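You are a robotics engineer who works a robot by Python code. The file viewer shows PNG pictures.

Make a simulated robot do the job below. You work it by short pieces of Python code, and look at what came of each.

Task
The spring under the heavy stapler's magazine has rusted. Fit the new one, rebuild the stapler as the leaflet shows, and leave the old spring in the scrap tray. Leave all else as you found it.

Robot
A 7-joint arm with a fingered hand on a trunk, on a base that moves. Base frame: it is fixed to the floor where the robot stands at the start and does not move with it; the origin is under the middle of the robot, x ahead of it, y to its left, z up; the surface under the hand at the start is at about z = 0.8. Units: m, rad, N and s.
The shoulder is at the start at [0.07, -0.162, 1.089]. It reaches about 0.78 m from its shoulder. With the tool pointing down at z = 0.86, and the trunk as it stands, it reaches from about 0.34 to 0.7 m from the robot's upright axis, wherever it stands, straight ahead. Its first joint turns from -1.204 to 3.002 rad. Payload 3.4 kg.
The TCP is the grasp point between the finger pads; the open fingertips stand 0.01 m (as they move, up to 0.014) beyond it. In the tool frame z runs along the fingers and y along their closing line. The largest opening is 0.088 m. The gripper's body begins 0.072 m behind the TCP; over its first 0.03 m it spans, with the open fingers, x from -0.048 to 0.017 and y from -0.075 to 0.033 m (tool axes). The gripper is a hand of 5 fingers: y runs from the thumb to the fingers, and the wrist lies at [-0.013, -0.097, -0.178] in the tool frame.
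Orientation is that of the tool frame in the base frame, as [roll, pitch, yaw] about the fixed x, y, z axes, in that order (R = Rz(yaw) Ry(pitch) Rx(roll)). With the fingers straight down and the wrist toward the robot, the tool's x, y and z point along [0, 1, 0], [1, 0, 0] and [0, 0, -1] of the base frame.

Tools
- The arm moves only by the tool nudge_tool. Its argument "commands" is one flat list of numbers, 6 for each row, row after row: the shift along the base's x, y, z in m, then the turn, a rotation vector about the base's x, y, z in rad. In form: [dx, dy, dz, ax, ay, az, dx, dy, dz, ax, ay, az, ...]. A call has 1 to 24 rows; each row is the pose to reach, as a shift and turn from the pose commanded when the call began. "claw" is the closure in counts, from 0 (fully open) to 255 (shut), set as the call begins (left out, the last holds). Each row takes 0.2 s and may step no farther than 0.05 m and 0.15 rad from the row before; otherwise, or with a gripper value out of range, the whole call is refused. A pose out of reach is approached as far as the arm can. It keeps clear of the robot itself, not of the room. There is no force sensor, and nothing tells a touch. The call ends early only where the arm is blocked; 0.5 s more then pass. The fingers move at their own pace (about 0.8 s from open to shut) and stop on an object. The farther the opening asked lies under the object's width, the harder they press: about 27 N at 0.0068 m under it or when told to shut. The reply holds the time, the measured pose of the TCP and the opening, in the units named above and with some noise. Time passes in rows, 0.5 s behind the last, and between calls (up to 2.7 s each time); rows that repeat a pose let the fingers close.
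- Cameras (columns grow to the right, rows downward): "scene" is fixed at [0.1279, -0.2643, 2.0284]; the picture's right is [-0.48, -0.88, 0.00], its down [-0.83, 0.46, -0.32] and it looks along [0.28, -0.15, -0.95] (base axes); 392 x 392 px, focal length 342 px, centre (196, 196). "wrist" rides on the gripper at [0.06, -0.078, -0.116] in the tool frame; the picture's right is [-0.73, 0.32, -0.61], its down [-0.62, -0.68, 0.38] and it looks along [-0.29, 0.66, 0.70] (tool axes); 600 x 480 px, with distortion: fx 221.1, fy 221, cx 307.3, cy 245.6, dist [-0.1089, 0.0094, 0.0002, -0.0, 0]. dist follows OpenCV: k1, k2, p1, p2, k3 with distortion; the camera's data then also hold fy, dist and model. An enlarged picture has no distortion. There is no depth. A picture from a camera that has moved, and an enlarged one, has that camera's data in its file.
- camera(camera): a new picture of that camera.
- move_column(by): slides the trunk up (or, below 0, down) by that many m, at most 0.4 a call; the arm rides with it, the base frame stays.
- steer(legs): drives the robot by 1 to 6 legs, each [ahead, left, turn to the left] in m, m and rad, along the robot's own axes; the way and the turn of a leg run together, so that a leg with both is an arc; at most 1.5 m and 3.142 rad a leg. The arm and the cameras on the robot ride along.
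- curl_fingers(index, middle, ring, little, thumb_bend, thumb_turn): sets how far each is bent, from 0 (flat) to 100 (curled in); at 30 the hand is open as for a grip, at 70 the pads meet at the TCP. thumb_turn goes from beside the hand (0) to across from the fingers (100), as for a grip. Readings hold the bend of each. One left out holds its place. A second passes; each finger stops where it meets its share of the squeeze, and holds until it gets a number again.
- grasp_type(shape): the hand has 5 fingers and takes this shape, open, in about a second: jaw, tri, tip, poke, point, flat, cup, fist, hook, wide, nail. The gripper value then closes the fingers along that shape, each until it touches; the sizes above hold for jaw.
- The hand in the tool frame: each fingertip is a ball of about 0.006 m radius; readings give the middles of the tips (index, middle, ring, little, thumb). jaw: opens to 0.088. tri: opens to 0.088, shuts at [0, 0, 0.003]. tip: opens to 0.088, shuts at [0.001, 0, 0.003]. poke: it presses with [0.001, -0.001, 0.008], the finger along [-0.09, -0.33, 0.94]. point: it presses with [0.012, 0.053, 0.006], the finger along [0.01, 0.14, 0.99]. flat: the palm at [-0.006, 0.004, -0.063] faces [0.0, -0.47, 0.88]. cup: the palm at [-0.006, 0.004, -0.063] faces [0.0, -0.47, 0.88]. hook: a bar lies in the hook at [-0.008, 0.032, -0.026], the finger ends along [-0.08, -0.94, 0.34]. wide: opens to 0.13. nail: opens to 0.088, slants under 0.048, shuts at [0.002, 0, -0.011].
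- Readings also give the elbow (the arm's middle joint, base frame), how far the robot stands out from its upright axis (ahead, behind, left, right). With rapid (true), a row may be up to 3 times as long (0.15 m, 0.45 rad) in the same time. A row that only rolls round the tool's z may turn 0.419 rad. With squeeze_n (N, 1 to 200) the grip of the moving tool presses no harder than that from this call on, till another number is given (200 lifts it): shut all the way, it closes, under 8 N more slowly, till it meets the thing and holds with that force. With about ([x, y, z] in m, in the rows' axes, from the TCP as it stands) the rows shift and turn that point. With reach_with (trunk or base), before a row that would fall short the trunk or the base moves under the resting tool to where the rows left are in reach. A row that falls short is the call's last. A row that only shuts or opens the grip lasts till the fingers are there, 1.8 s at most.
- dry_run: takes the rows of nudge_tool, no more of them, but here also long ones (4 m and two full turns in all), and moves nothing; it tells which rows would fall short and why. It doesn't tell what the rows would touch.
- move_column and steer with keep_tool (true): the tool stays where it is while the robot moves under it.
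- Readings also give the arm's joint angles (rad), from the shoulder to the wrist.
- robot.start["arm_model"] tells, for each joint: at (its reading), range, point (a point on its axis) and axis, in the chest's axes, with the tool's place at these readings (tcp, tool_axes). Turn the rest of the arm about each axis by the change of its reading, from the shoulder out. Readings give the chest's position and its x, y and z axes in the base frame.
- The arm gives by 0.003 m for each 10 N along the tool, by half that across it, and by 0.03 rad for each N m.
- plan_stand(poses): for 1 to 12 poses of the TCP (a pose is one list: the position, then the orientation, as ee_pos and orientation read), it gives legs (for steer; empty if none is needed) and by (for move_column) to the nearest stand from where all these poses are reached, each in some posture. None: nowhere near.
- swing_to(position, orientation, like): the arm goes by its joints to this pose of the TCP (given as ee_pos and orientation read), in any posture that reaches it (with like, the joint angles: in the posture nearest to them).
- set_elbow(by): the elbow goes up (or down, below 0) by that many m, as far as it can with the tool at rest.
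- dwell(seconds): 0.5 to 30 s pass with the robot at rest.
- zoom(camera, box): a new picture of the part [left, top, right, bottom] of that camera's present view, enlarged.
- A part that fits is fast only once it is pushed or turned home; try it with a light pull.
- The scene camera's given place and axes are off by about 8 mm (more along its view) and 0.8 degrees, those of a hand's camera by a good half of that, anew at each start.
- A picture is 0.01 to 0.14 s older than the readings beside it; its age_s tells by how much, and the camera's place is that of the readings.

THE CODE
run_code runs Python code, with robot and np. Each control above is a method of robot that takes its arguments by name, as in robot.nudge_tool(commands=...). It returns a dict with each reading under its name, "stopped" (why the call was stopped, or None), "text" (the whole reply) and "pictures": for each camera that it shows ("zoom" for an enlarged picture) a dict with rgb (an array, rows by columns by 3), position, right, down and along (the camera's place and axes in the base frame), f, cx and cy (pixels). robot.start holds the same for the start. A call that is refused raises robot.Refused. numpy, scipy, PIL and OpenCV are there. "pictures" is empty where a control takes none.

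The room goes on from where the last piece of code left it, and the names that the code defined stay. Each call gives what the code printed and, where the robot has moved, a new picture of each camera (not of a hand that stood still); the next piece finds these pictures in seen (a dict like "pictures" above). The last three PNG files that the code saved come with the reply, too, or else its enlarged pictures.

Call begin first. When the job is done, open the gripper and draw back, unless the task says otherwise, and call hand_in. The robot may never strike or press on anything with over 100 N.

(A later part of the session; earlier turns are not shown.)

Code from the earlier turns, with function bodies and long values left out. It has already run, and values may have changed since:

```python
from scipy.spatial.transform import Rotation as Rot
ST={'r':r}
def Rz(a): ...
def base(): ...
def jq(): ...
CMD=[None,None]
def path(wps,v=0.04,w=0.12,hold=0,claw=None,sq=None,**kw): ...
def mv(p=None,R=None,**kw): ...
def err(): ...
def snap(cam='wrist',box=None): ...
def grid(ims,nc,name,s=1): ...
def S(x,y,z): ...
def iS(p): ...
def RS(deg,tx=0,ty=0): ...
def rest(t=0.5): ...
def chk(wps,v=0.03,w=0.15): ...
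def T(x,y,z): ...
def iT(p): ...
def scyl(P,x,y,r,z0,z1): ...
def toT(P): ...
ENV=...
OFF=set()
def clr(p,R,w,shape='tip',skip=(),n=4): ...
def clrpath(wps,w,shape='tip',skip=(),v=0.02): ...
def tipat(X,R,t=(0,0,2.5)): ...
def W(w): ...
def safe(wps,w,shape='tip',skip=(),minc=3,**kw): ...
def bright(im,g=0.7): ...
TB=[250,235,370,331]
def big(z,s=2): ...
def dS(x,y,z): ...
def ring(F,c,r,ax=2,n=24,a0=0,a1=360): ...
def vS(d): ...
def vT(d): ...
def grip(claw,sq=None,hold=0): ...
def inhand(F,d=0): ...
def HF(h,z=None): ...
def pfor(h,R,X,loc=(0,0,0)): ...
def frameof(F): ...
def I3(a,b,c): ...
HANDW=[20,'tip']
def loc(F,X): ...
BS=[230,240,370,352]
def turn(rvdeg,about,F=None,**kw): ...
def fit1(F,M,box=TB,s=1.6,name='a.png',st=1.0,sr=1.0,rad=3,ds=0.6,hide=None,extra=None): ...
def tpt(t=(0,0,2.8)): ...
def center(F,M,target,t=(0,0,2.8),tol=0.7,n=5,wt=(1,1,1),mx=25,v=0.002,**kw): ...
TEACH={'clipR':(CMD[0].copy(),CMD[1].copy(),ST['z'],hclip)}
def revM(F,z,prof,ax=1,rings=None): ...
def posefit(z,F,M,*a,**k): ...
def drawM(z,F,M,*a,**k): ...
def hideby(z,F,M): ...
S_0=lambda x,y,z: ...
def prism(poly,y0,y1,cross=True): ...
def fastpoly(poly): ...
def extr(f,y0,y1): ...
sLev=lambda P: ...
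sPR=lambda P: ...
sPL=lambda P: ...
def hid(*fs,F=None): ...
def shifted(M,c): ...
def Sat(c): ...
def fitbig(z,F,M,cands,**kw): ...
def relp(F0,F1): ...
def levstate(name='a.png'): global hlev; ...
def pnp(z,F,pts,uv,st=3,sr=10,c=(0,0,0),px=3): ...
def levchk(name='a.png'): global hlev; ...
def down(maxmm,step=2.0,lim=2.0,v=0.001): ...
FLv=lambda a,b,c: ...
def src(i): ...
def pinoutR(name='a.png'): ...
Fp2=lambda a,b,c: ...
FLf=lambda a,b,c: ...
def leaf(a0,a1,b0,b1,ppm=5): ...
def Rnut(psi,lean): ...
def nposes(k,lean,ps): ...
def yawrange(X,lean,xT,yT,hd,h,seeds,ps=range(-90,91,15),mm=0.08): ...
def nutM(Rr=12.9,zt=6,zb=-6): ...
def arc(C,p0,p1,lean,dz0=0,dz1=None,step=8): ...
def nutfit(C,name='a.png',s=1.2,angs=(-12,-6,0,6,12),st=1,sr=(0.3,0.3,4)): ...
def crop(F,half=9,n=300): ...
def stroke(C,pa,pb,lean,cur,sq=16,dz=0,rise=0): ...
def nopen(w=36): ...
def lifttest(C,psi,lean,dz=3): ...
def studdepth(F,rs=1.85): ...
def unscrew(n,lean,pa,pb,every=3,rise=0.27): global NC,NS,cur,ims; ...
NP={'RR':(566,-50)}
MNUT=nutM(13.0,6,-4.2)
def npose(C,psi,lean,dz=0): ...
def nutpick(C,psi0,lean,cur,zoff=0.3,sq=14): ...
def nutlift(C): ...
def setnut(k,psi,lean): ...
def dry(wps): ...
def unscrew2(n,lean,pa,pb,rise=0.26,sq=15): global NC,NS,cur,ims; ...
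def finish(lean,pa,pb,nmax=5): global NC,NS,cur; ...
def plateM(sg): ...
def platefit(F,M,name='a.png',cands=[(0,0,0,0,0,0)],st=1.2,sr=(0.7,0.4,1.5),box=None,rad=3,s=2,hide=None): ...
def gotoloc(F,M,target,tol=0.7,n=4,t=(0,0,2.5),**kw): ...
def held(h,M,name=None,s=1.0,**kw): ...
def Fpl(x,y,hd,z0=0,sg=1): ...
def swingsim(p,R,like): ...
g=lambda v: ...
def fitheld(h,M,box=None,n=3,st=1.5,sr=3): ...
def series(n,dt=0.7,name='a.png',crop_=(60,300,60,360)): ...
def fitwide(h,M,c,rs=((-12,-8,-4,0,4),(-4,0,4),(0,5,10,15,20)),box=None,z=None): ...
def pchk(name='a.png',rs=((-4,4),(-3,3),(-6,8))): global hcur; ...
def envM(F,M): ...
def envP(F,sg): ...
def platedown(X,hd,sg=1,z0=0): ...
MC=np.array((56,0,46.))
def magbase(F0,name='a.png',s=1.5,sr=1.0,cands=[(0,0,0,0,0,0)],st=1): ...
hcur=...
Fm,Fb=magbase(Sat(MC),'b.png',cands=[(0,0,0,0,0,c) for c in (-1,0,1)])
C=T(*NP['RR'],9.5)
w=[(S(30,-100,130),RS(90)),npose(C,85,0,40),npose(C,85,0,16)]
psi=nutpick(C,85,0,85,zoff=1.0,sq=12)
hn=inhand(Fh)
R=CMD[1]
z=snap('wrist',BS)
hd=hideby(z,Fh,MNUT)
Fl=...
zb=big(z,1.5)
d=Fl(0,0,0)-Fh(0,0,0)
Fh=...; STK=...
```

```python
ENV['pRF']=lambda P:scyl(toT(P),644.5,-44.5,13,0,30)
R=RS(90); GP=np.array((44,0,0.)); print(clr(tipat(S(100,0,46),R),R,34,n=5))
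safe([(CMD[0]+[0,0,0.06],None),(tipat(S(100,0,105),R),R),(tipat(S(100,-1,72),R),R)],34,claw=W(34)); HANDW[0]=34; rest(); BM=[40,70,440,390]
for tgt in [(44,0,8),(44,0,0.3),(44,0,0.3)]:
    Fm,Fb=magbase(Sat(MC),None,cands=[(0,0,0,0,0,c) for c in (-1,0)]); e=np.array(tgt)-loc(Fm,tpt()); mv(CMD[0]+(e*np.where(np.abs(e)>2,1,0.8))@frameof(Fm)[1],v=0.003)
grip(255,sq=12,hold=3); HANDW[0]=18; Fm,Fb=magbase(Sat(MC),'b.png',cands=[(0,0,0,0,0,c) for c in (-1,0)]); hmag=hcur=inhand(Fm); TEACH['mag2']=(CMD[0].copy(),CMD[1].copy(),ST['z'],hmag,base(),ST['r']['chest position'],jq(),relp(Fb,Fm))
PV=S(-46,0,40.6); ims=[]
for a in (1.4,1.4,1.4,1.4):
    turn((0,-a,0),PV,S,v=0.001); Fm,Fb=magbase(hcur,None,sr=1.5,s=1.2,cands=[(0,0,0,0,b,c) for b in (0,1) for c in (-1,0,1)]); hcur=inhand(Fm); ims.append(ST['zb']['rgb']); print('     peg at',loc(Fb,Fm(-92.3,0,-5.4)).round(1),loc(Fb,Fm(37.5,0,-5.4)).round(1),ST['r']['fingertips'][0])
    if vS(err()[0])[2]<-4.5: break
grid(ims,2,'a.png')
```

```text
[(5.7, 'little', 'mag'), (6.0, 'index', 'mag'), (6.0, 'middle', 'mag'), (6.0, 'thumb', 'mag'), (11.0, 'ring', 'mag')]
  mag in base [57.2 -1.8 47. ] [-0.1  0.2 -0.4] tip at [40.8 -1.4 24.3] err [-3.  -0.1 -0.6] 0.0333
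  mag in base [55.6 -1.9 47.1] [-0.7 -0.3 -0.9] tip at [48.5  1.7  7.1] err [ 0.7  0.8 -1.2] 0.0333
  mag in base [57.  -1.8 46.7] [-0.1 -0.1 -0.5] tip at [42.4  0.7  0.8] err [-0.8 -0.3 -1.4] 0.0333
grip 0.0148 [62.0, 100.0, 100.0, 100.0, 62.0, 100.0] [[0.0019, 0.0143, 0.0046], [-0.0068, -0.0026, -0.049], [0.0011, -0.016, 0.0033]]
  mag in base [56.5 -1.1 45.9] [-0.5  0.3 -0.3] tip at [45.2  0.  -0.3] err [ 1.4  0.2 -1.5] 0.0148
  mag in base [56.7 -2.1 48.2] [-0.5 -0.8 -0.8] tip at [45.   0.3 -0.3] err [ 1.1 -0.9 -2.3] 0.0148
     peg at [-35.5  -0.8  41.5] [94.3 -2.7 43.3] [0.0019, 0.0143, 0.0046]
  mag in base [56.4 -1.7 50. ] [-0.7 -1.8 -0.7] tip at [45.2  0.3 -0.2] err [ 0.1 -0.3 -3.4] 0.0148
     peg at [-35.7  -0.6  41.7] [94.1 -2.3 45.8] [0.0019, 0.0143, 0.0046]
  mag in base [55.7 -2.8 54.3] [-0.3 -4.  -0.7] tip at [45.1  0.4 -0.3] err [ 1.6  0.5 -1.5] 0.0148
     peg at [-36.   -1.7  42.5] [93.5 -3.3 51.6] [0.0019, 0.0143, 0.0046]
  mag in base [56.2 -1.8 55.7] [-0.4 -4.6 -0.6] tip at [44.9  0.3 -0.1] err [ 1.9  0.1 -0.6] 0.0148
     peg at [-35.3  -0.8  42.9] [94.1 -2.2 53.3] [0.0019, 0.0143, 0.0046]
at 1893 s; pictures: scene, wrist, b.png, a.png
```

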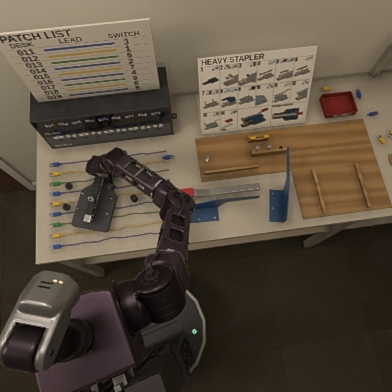

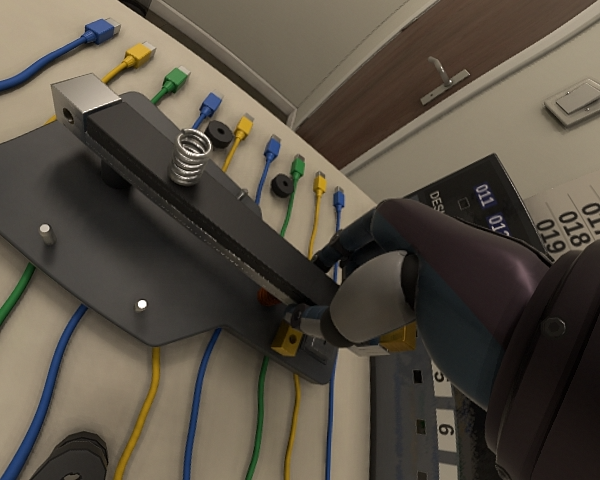

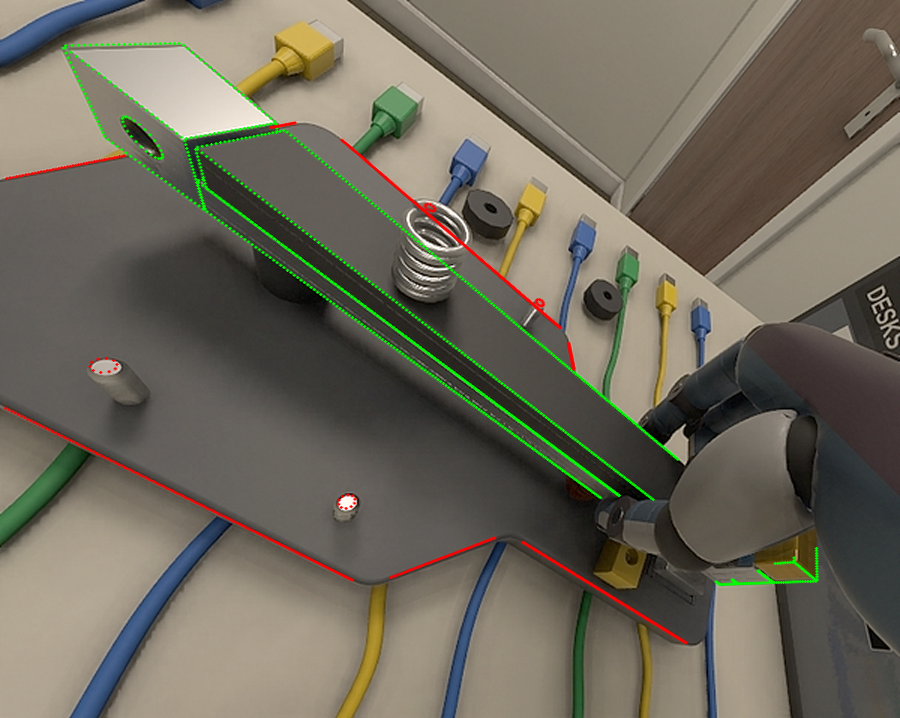

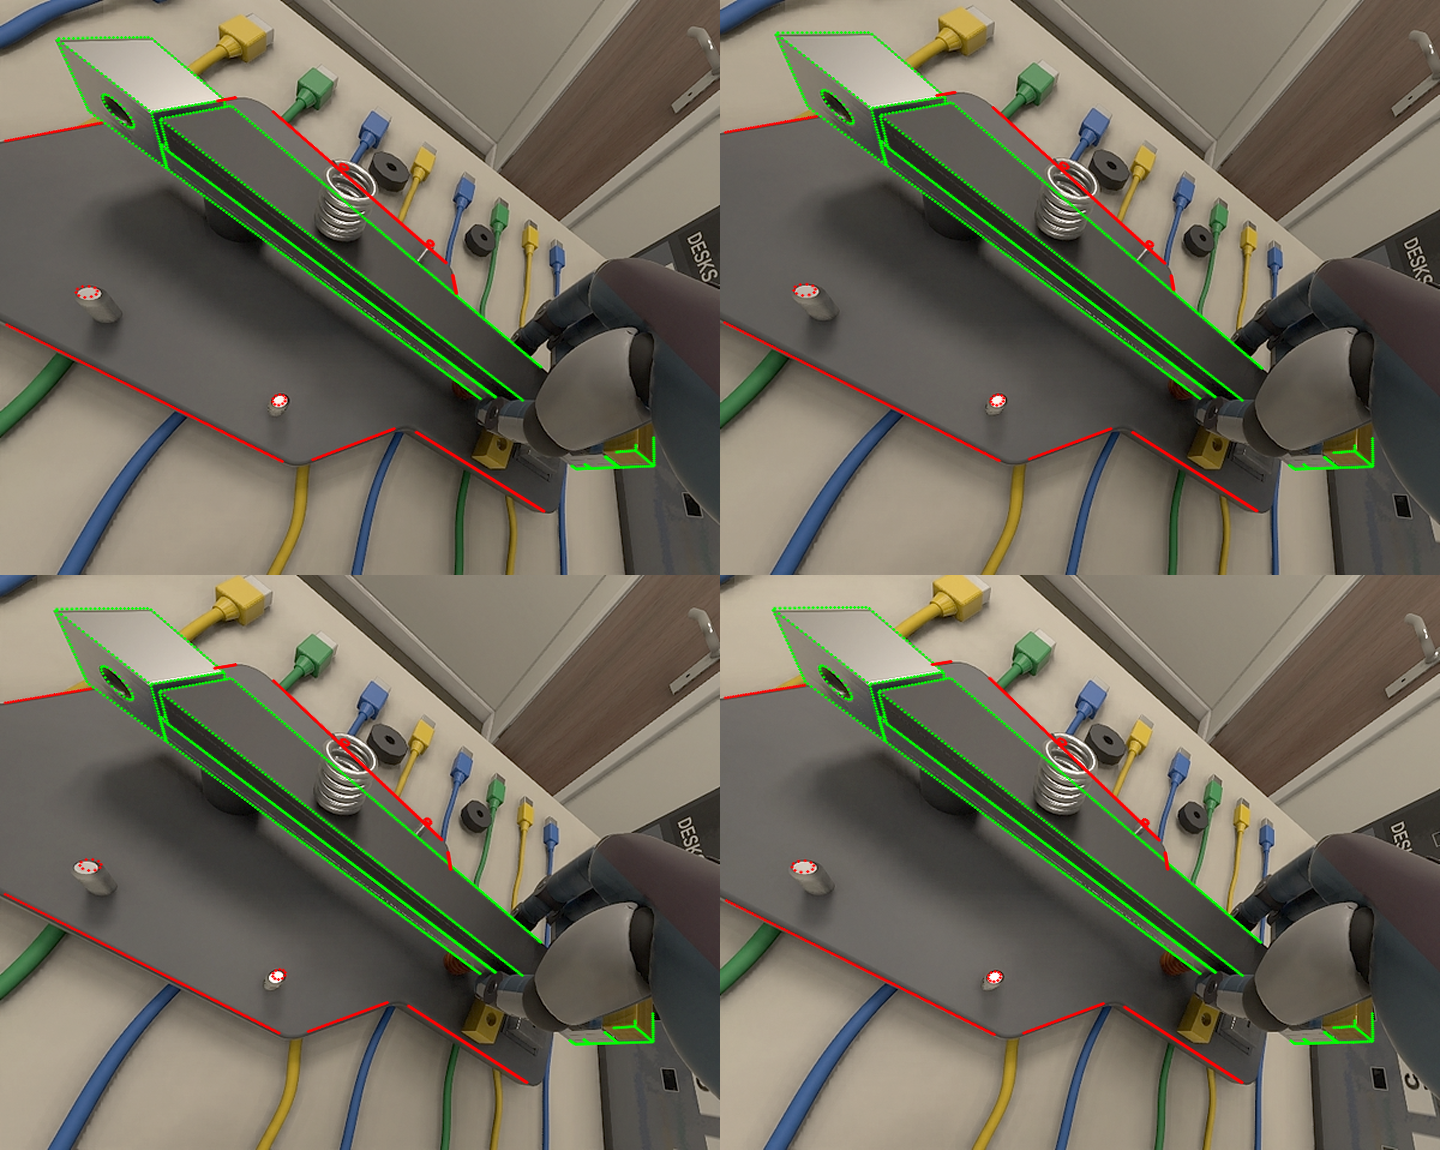

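```python
PA=S(-36.3,0,40.6); TEACH['magUp']=(CMD[0].copy(),CMD[1].copy(),ST['z'],relp(Fb,Fm)); p0,R0=CMD[0].copy(),CMD[1].copy()
def swp(a): Q=Rz(np.radians(a)); return (PA+Q@(p0-PA),Q@R0)
print(chk([swp(a) for a in range(-5,-60,-5)]))
ims=[]
for a in (-2,-4.5,-9):
    path([swp(a)],v=0.002); Fm,Fb=magbase(hcur,None,sr=1.5,s=1.2,cands=[(0,0,0,0,0,c) for c in (-1,0,1)]); hcur=inhand(Fm); print('     peg at',loc(Fb,Fm(-92.3,0,-5.4)).round(1),loc(Fb,Fm(37.5,0,-5.4)).round(1))
    ims.append(bright(snap('wrist',[215,240,345,344])['rgb']))
    if abs(vS(err()[0])[1])>2.5: break
grid(ims+[ST['zb']['rgb'][:480]],2,'a.png')
```

```text
(0.145, 1.0, array([ 0.48,  0.71, -1.  ,  1.92,  0.19, -1.27,  0.98]))
  mag in base [54.8 -4.7 55.6] [ 0.3 -5.2 -2.4] tip at [45.1  0.3 -0.2] err [1.8 0.7 1.2] 0.0149
     peg at [-36.6  -0.9  41.8] [92.6 -6.3 53.6]
  mag in base [55.  -9.5 56.7] [-0.2 -5.4 -4.9] tip at [44.8  0.4 -0.3] err [ 0.5  1.1 -0.8] 0.0148
     peg at [-36.   -1.6  42.7] [ 92.7 -12.8  54.9]
  mag in base [ 53.6 -17.8  55.7] [ -0.7  -4.8 -10.3] tip at [45.4  0.4 -0.2] err [ 0.6 -1.2 -2.1] 0.0149
     peg at [-36.5  -1.5  42.6] [ 90.8 -24.6  53.5]
at 1896 s; pictures: scene, wrist, a.png
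```

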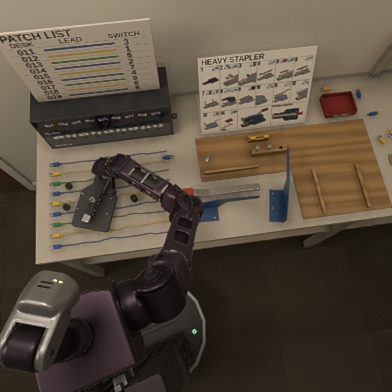

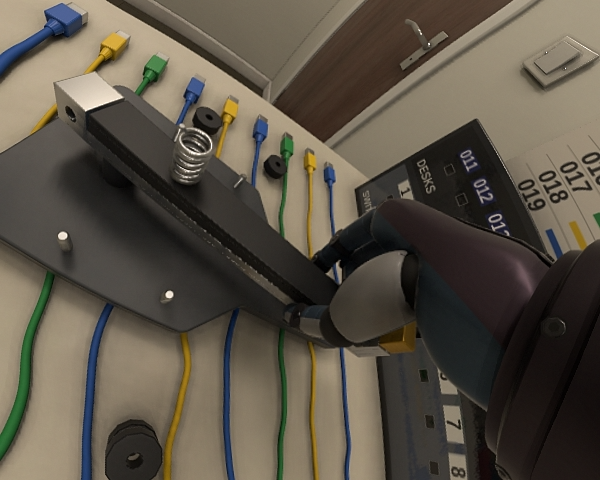

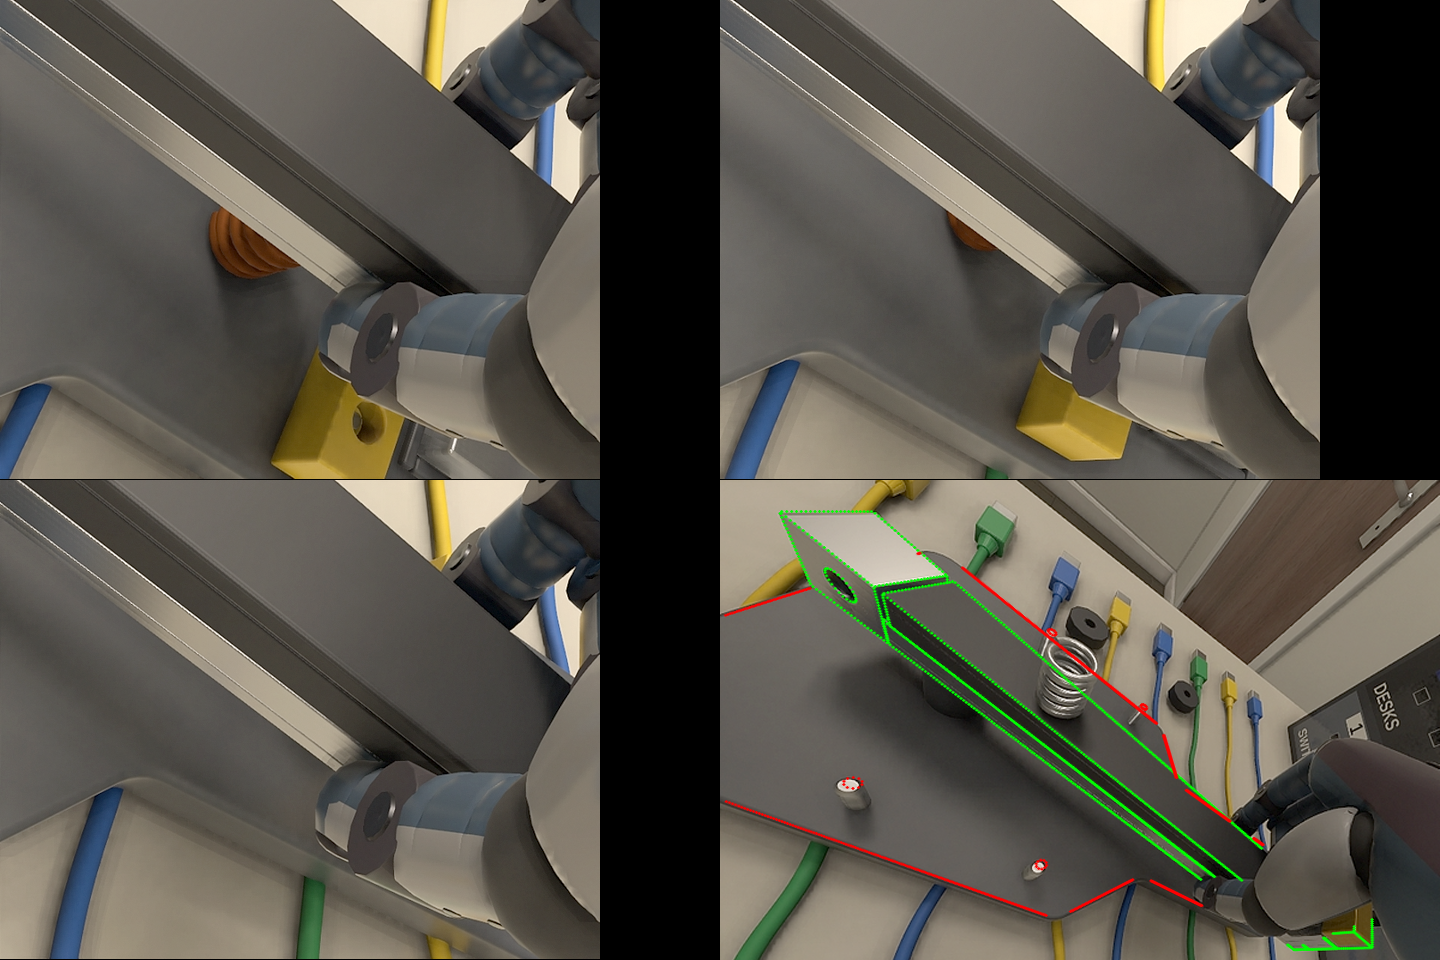

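```python
def swp(a,pitch=5.6):
    "hand pose: magazine turned by a about the post and pitched up by pitch"
    pg,Rg=TEACH['mag2'][:2]; E=S(-46,0,40.6) if pitch>0 else S(-26.5,0,40.6); Q1=Rot.from_rotvec(dS(0,1000,0)*np.radians(-pitch)).as_matrix(); p=E+Q1@(pg-E); Q=Rz(np.radians(a)); return (PA+Q@(p-PA),Q@Q1@Rg)
print(np.linalg.norm(swp(-9)[0]-CMD[0]))
ims=[]
def mstep(wps,v=0.004):
    global hcur,Fm,Fb
    path(wps,v=v); Fm,Fb=magbase(hcur,None,sr=1.5,s=1.2,cands=[(0,0,0,0,0,c) for c in (-1,0,1)]); hcur=inhand(Fm); print('     peg at',loc(Fb,Fm(-92.3,0,-5.4)).round(1),loc(Fb,Fm(37.5,0,-5.4)).round(1),jq().round(2)); ims.append(ST['zb']['rgb'])
mstep([swp(-13,5),swp(-17,4),swp(-21,3)]); mstep([swp(a,2.5) for a in (-25,-29,-33,-37)]); mstep([swp(a,2) for a in (-41,-45,-49,-53,-56.4)])
print(loc(Fm,STK)); grid(ims,2,'a.png')
```

```text
3.554447978966673e-16
  mag in base [ 49.1 -36.5  51.4] [ -0.3  -2.3 -22. ] tip at [45.3  0.4 -0.2] err [ 0.7 -1.9 -1.9] 0.0149
     peg at [-36.2  -2.   42.2] [ 84.  -50.6  47.5] [ 0.6   0.59 -0.87  1.48  0.76 -0.88  0.  ]
  mag in base [ 36.4 -59.2  50.4] [ -0.   -1.5 -37.8] tip at [44.8  0.5 -0.1] err [ 0.3 -2.4 -2.9] 0.0149
     peg at [-36.4  -2.7  42.8] [ 66.1 -82.3  46. ] [ 0.43  0.62 -0.76  1.69  0.46 -1.    0.39]
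  mag in base [ 13.4 -79.5  49.1] [ -0.6  -1.  -57. ] tip at [44.8  0.5 -0.1] err [ 0.6 -0.9  1.1] 0.0149
     peg at [-36.8  -2.2  41.9] [  33.8 -111.1   44.4] [ 0.24  0.58 -0.66  1.89  0.16 -1.23  0.76]
[ 62.2971   1.0208 -30.3883]
at 1904 s; pictures: scene, wrist, a.png
```

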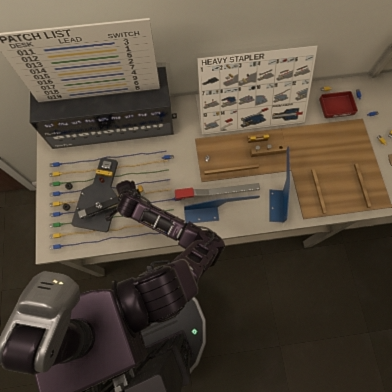

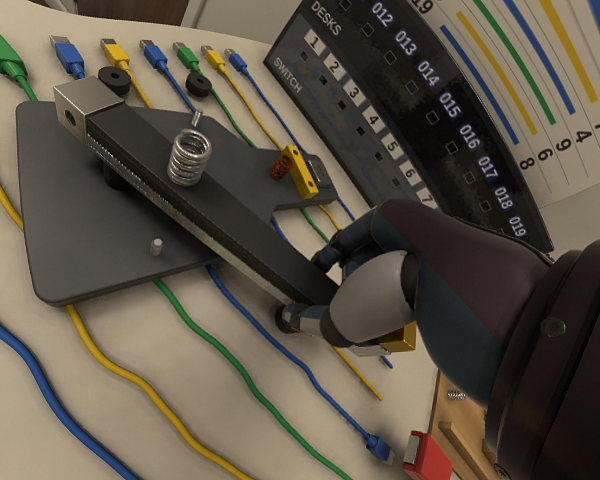

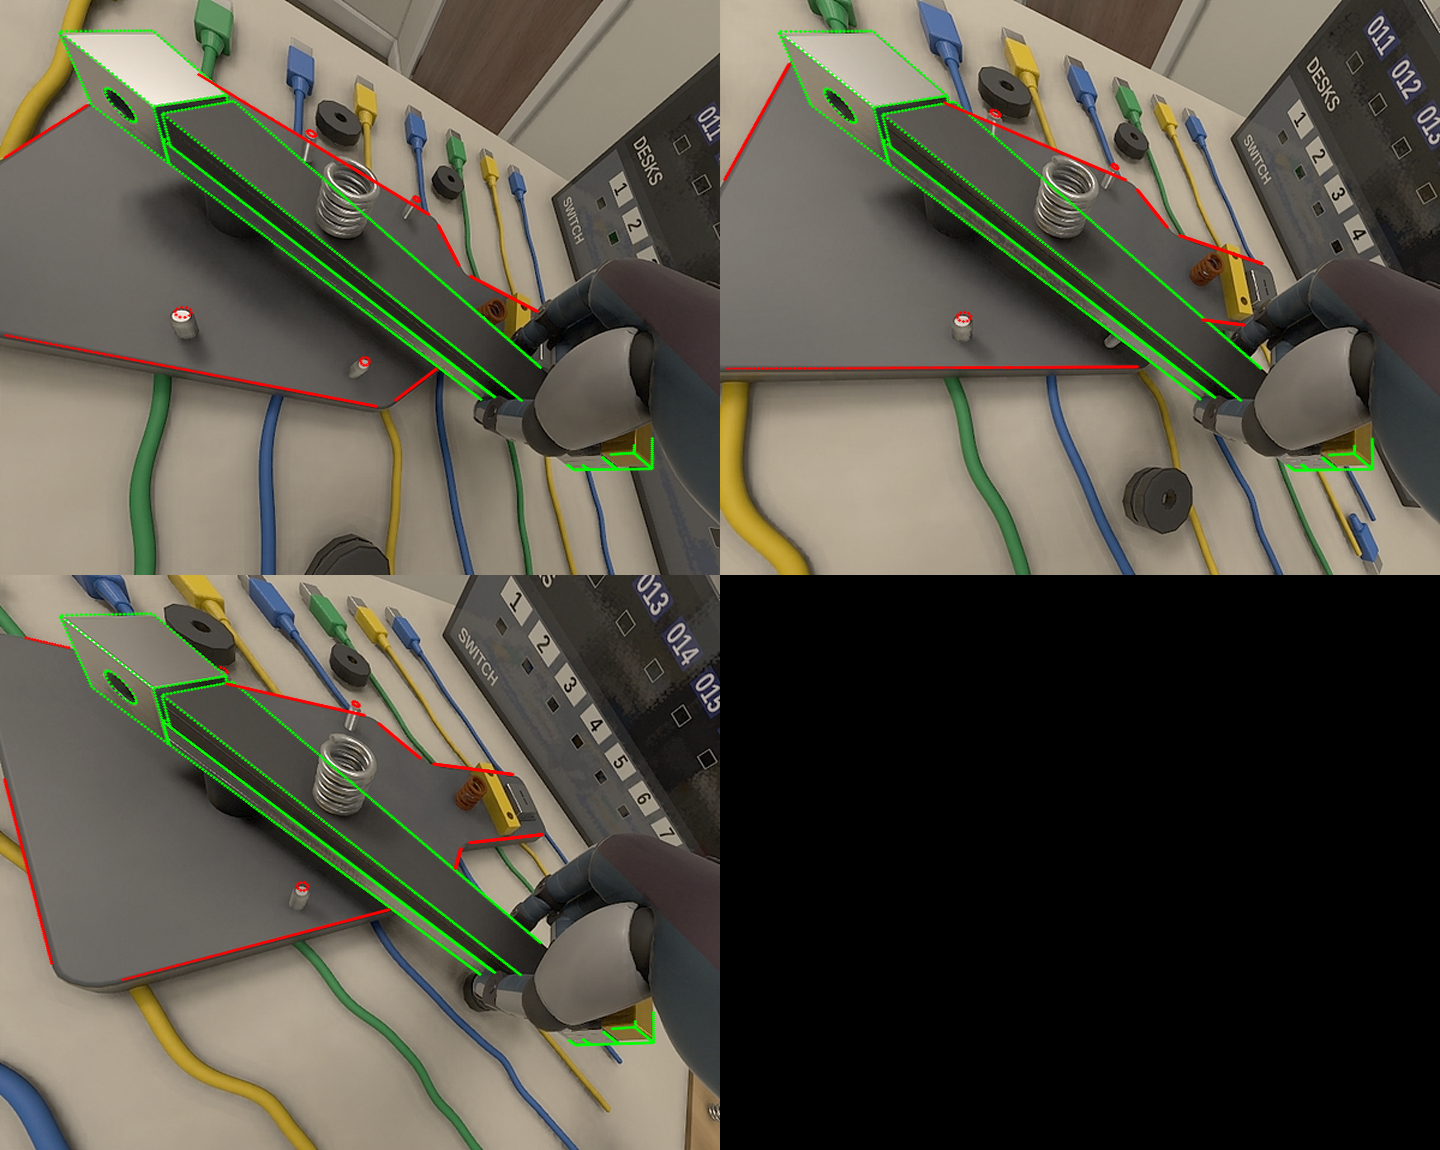

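```python
ims=[]
for pt in (-0.5,-2.3,-3.3,-4.0,-4.6):
    mstep([swp(-56.2,pt)],v=0.002); print(pt,loc(Fm,STK).round(1))
    if vS(err()[0])[2]>0.8 and pt<-3.5: break
grid(ims[-2:],2,'a.png')
```

```text
mag in base [ 14.  -78.7  44.9] [  0.7   0.7 -56.8] tip at [45.2  0.6 -0.2] err [ 1.   0.  -1.1] 0.0149
     peg at [-36.6  -1.4  40.9] [  34.5 -110.    38.9] [ 0.23  0.59 -0.65  1.87  0.18 -1.18  0.76]
-0.5 [ 64.4  -0.1 -22.7]
  mag in base [ 13.8 -79.3  42. ] [  1.7   2.5 -57. ] tip at [45.1  0.5 -0.1] err [ 0.1 -1.2 -1.1] 0.0149
     peg at [-36.5  -1.7  41.3] [  34.1 -110.4   34.7] [ 0.22  0.6  -0.64  1.86  0.2  -1.13  0.76]
-2.3 [ 64.2   0.3 -18. ]
  mag in base [ 13.6 -79.5  40.4] [  2.    3.7 -57. ] tip at [45.   0.5 -0. ] err [-0.2 -2.2 -0.6] 0.0149
     peg at [-36.6  -1.9  41.5] [  33.7 -110.6   32.4] [ 0.21  0.6  -0.63  1.85  0.22 -1.11  0.76]
-3.3 [ 64.5   0.1 -15.5]
  mag in base [ 13.5 -79.6  39.9] [  2.4   3.8 -57.1] tip at [44.8  0.5 -0.1] err [ 0.2 -0.9  0.6] 0.0149
     peg at [-36.7  -2.   41.5] [  33.6 -110.7   31.7] [ 0.21  0.6  -0.63  1.85  0.22 -1.1   0.76]
-4.0 [ 64.7  -0.3 -14.7]
  mag in base [ 13.6 -79.6  39.2] [  2.7   4.3 -57.1] tip at [44.7  0.4 -0. ] err [ 0.7 -1.6  1. ] 0.0149
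     peg at [-36.5  -1.9  41.6] [  33.6 -110.6   30.6] [ 0.2   0.6  -0.62  1.84  0.24 -1.09  0.76]
-4.6 [ 65.    1.2 -13.6]
at 1908 s; pictures: scene, wrist, a.png
```

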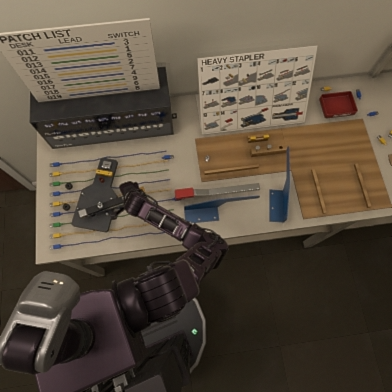

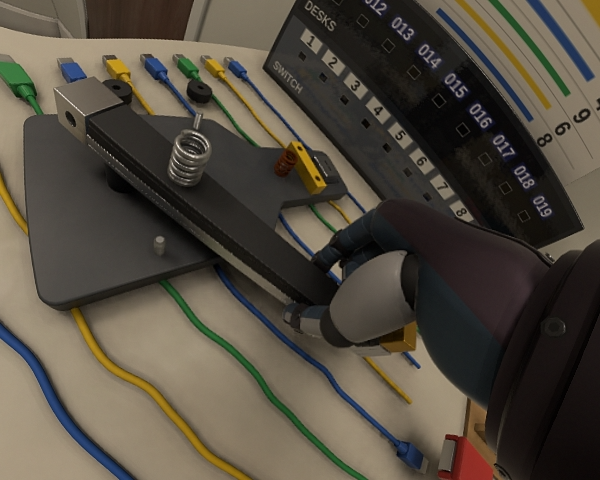

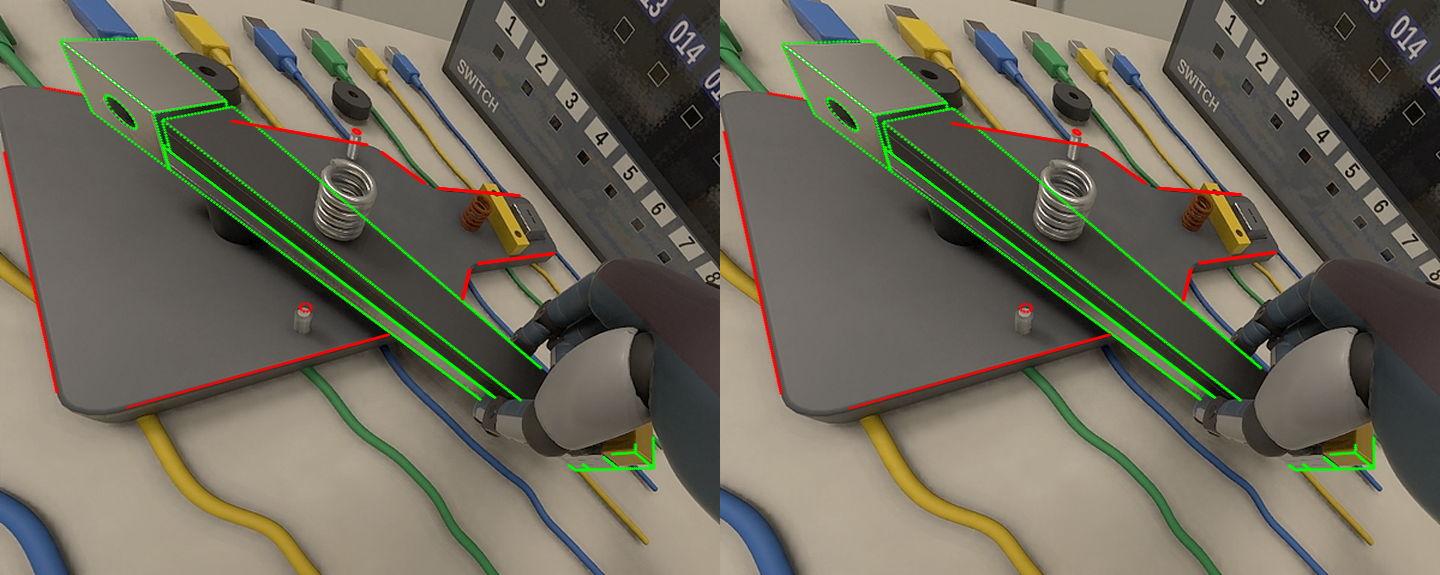

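```python
mstep([swp(-56.2,-5.1)],v=0.002); print(loc(Fm,STK).round(1)); TEACH['magRest']=(CMD[0].copy(),CMD[1].copy())
mv(claw=W(32),hold=2); HANDW[0]=32; Fm,Fb=magbase(hcur,'a.png',sr=1.5,cands=[(0,0,0,0,b,0) for b in (0,1)]); FmR=Fm
mv(CMD[0]+[0,0,0.06],v=0.006); rest(); Fm,Fb=magbase(FmR,'b.png',sr=1); ENV['magsw']=(lambda F:(lambda o,Ei,o0,E0:(lambda P:ENV['mag'](((o0+P@E0)-o)@Ei+MC)))(frameof(F)[0],np.linalg.inv(frameof(F)[1]),*frameof(S)))(FmR); OFF.add('mag')
```

```text
mag in base [ 13.7 -79.1  38.5] [  2.8   4.5 -57.1] tip at [45.   0.5 -0. ] err [ 1.2 -0.9  1. ] 0.0149
     peg at [-36.4  -1.5  41.3] [  33.8 -110.    29.8] [ 0.2   0.6  -0.62  1.84  0.25 -1.08  0.76]
[ 65.    0.6 -13.4]
  mag in base [ 13.5 -79.6  38. ] [  3.8   4.5 -56.9] tip at [43.7  1.4 -0.2] err [ 0.7 -0.3  0.3] 0.0322
  mag in base [ 13.5 -79.7  39.2] [  3.2   4.5 -57. ] tip at [37.9  1.9 58. ] err [ 0.6  1.  -2.1] 0.032
at 1914 s; pictures: scene, wrist, a.png, b.png
```

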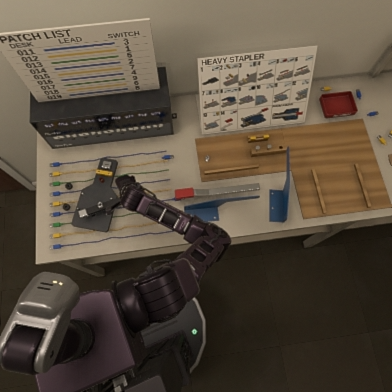

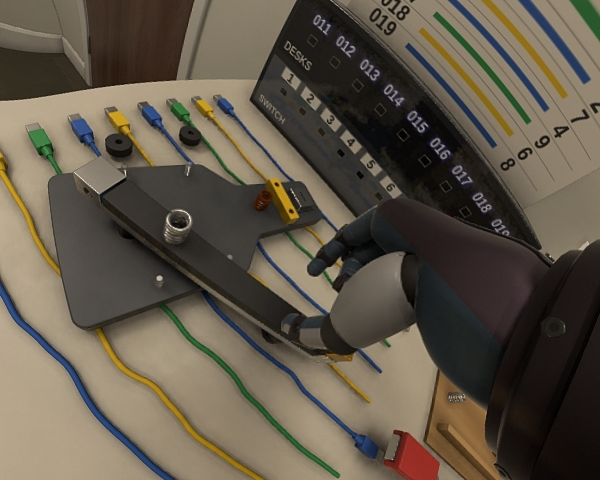

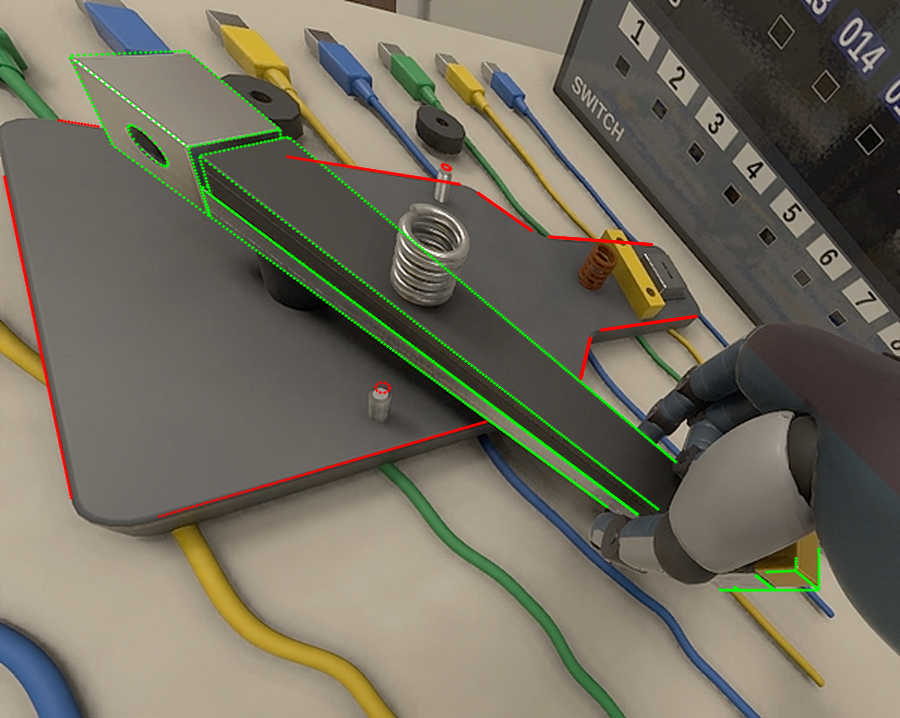

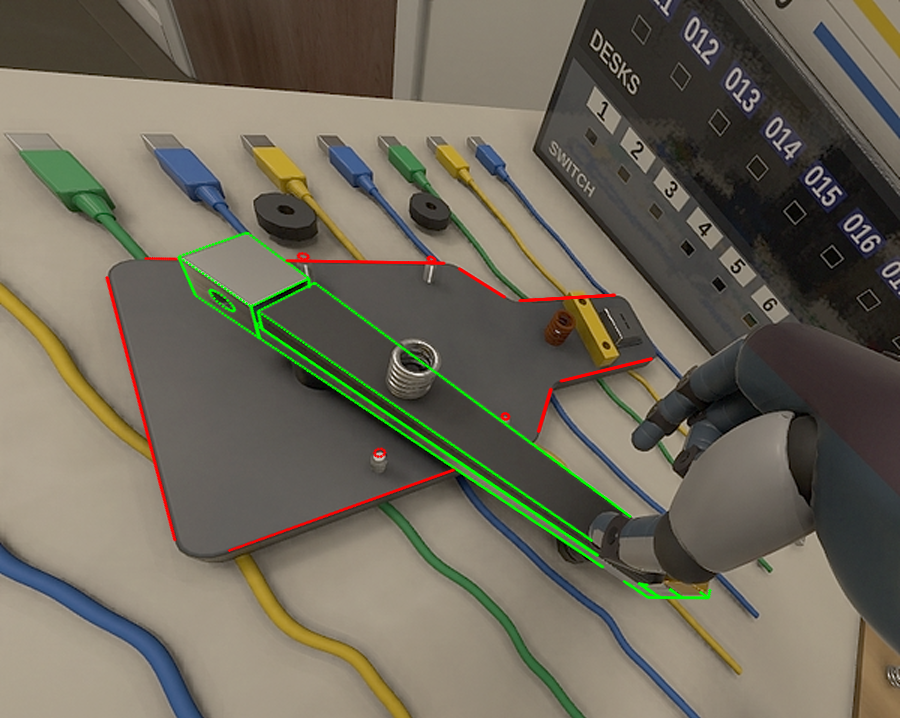

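```python
def MSP(F,z):
    M=revM(F,z,[(-12,7.3),(12,7.3)],ax=2); M['L']+=ring(I3,(0,0,12),5.3,2,n=24); return M
R=RS(90); SPX=93.5; print(clr(tipat(S(SPX,0,34),R),R,28,n=4))
w=[(CMD[0]+[0,0,0.03],None),(tipat(S(SPX,-10,120),R),R),(tipat(S(SPX,0,56),R),R)]; safe(w,28,claw=W(28)); HANDW[0]=28; rest()
Fs=fit1(Sat((SPX,0,28.4)),MSP,box=TB,s=2,sr=0.3,st=0.8); print(relp(S,Fs),loc(Fs,tpt()))
```

```text
[(12.5, 'index', 'base'), (14.0, 'thumb', 'base'), (19.1, 'index', 'guide'), (19.5, 'thumb', 'guide')]
(array([93.2,  0.4, 28.5]), array([-0.,  0.,  0.])) [ 0.587  -0.7483 25.2131]
at 1917 s; pictures: scene, wrist, a.png
```

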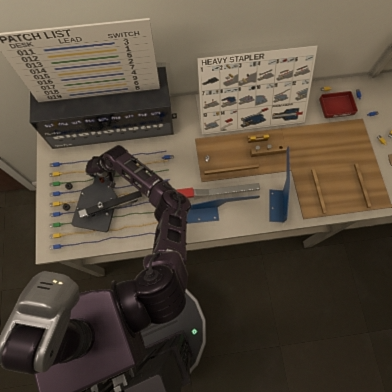

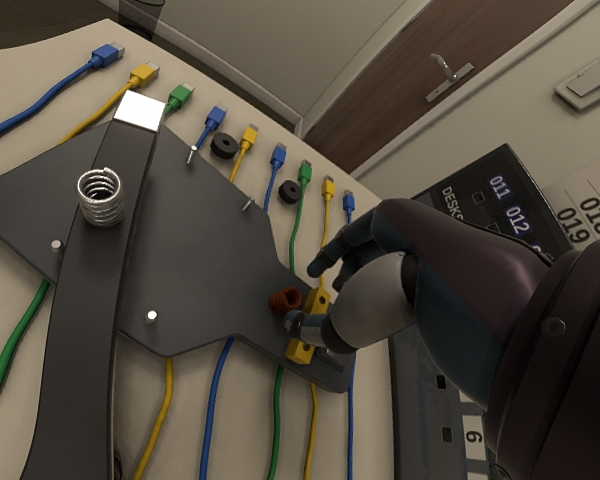

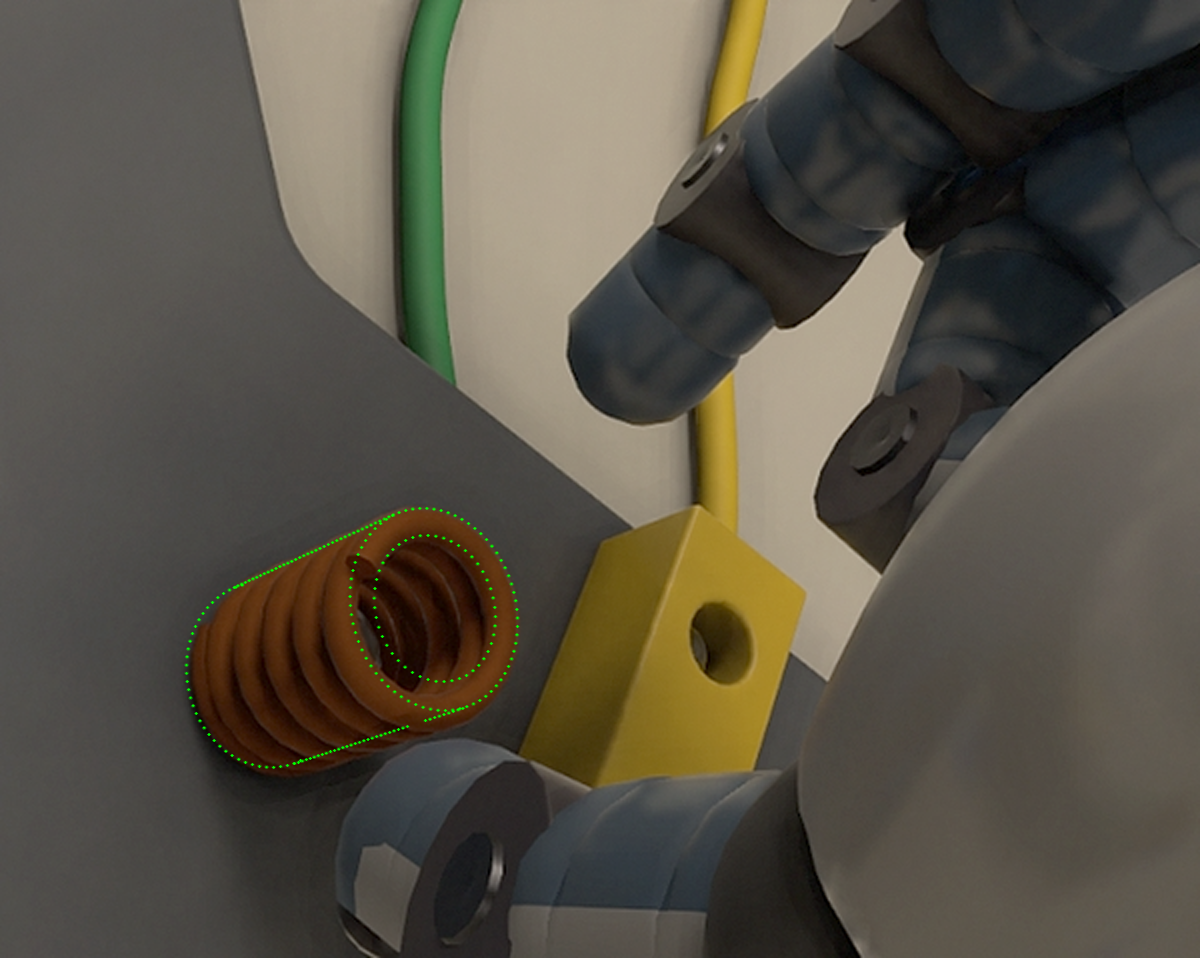

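```python
def MSP(F,z):
    M=revM(F,z,[(-11,7.7),(11,7.7)],ax=2); M['L']+=ring(I3,(0,0,11),5.4,2,n=24); return M
Fs=center(Sat((SPX,0,28.4)),MSP,(0,0,12),n=2,box=TB,sr=0.3,st=0.8,name=None); Fs=center(Sat((SPX,0,28.4)),MSP,(0,0,4),box=TB,sr=0.3,st=0.8,tol=0.7,name='b.png',t=(0.5,0,2.8)); print(relp(S,Fs))
grip(255,sq=9,hold=2); HANDW[0]=12; Fs=fit1(Fs,MSP,name=None,sr=1,st=0.6); hs=inhand(Fs); TEACH['spring']=(CMD[0].copy(),CMD[1].copy(),ST['z'],hs); ims=[ST['zb']['rgb']]
for dz in (4,8,12):
    mv(CMD[0]+[0,0,dz/1000],v=0.002); Fs=fit1(HF(hs,snap()),MSP,name=None,sr=2,st=0.6); print(ST['fit'],vS(err()[0])); ims.append(ST['zb']['rgb'])
grid(ims,2,'a.png',0.8)
```

```text
c 0 [ 0.8 -0.  24.4] [-0.3 -0.3  1.   0.1 -0.3 -0. ]
  c 1 [ 0.6  0.9 12.1] [ 0.4  0.3  1.2  0.4 -0.2 -0. ]
  c 0 [ 0.   0.7 12.2] [ 0.5  0.4  1.1  0.3 -0.2  0. ]
  c 1 [0.8 0.1 3.7] [ 1.8 -0.8  2.2  0.3 -0.4 -0. ]
  c 2 [-0.3  0.2  4.7] [ 1.1 -0.4  2.5  0.4 -0.2 -0. ]
  c 3 [-0.  -0.1  3.7] [ 1.5 -0.8  2.2  0.3 -0.4 -0. ]
(array([95. , -0.8, 30.6]), array([ 0.3, -0.4, -0. ]))
grip 0.0123 [64.0, 99.0, 100.0, 100.0, 66.0, 100.0] [[-0.0003, 0.0125, 0.0031], [-0.0082, -0.003, -0.0464], [0.0003, -0.0104, 0.0022]]
[-0.4 -0.1  0.2  0.1 -1.  -0.1] [0.6 0.2 0.1]
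[-0.4  0.1  0.1  0.5 -0.9 -0.1] [1.6 0.6 0.4]
[-0.4  0.1  0.1  0.3 -0.8 -0.1] [-0.4  0.  -1.5]
at 1927 s; pictures: scene, wrist, b.png, a.png
```

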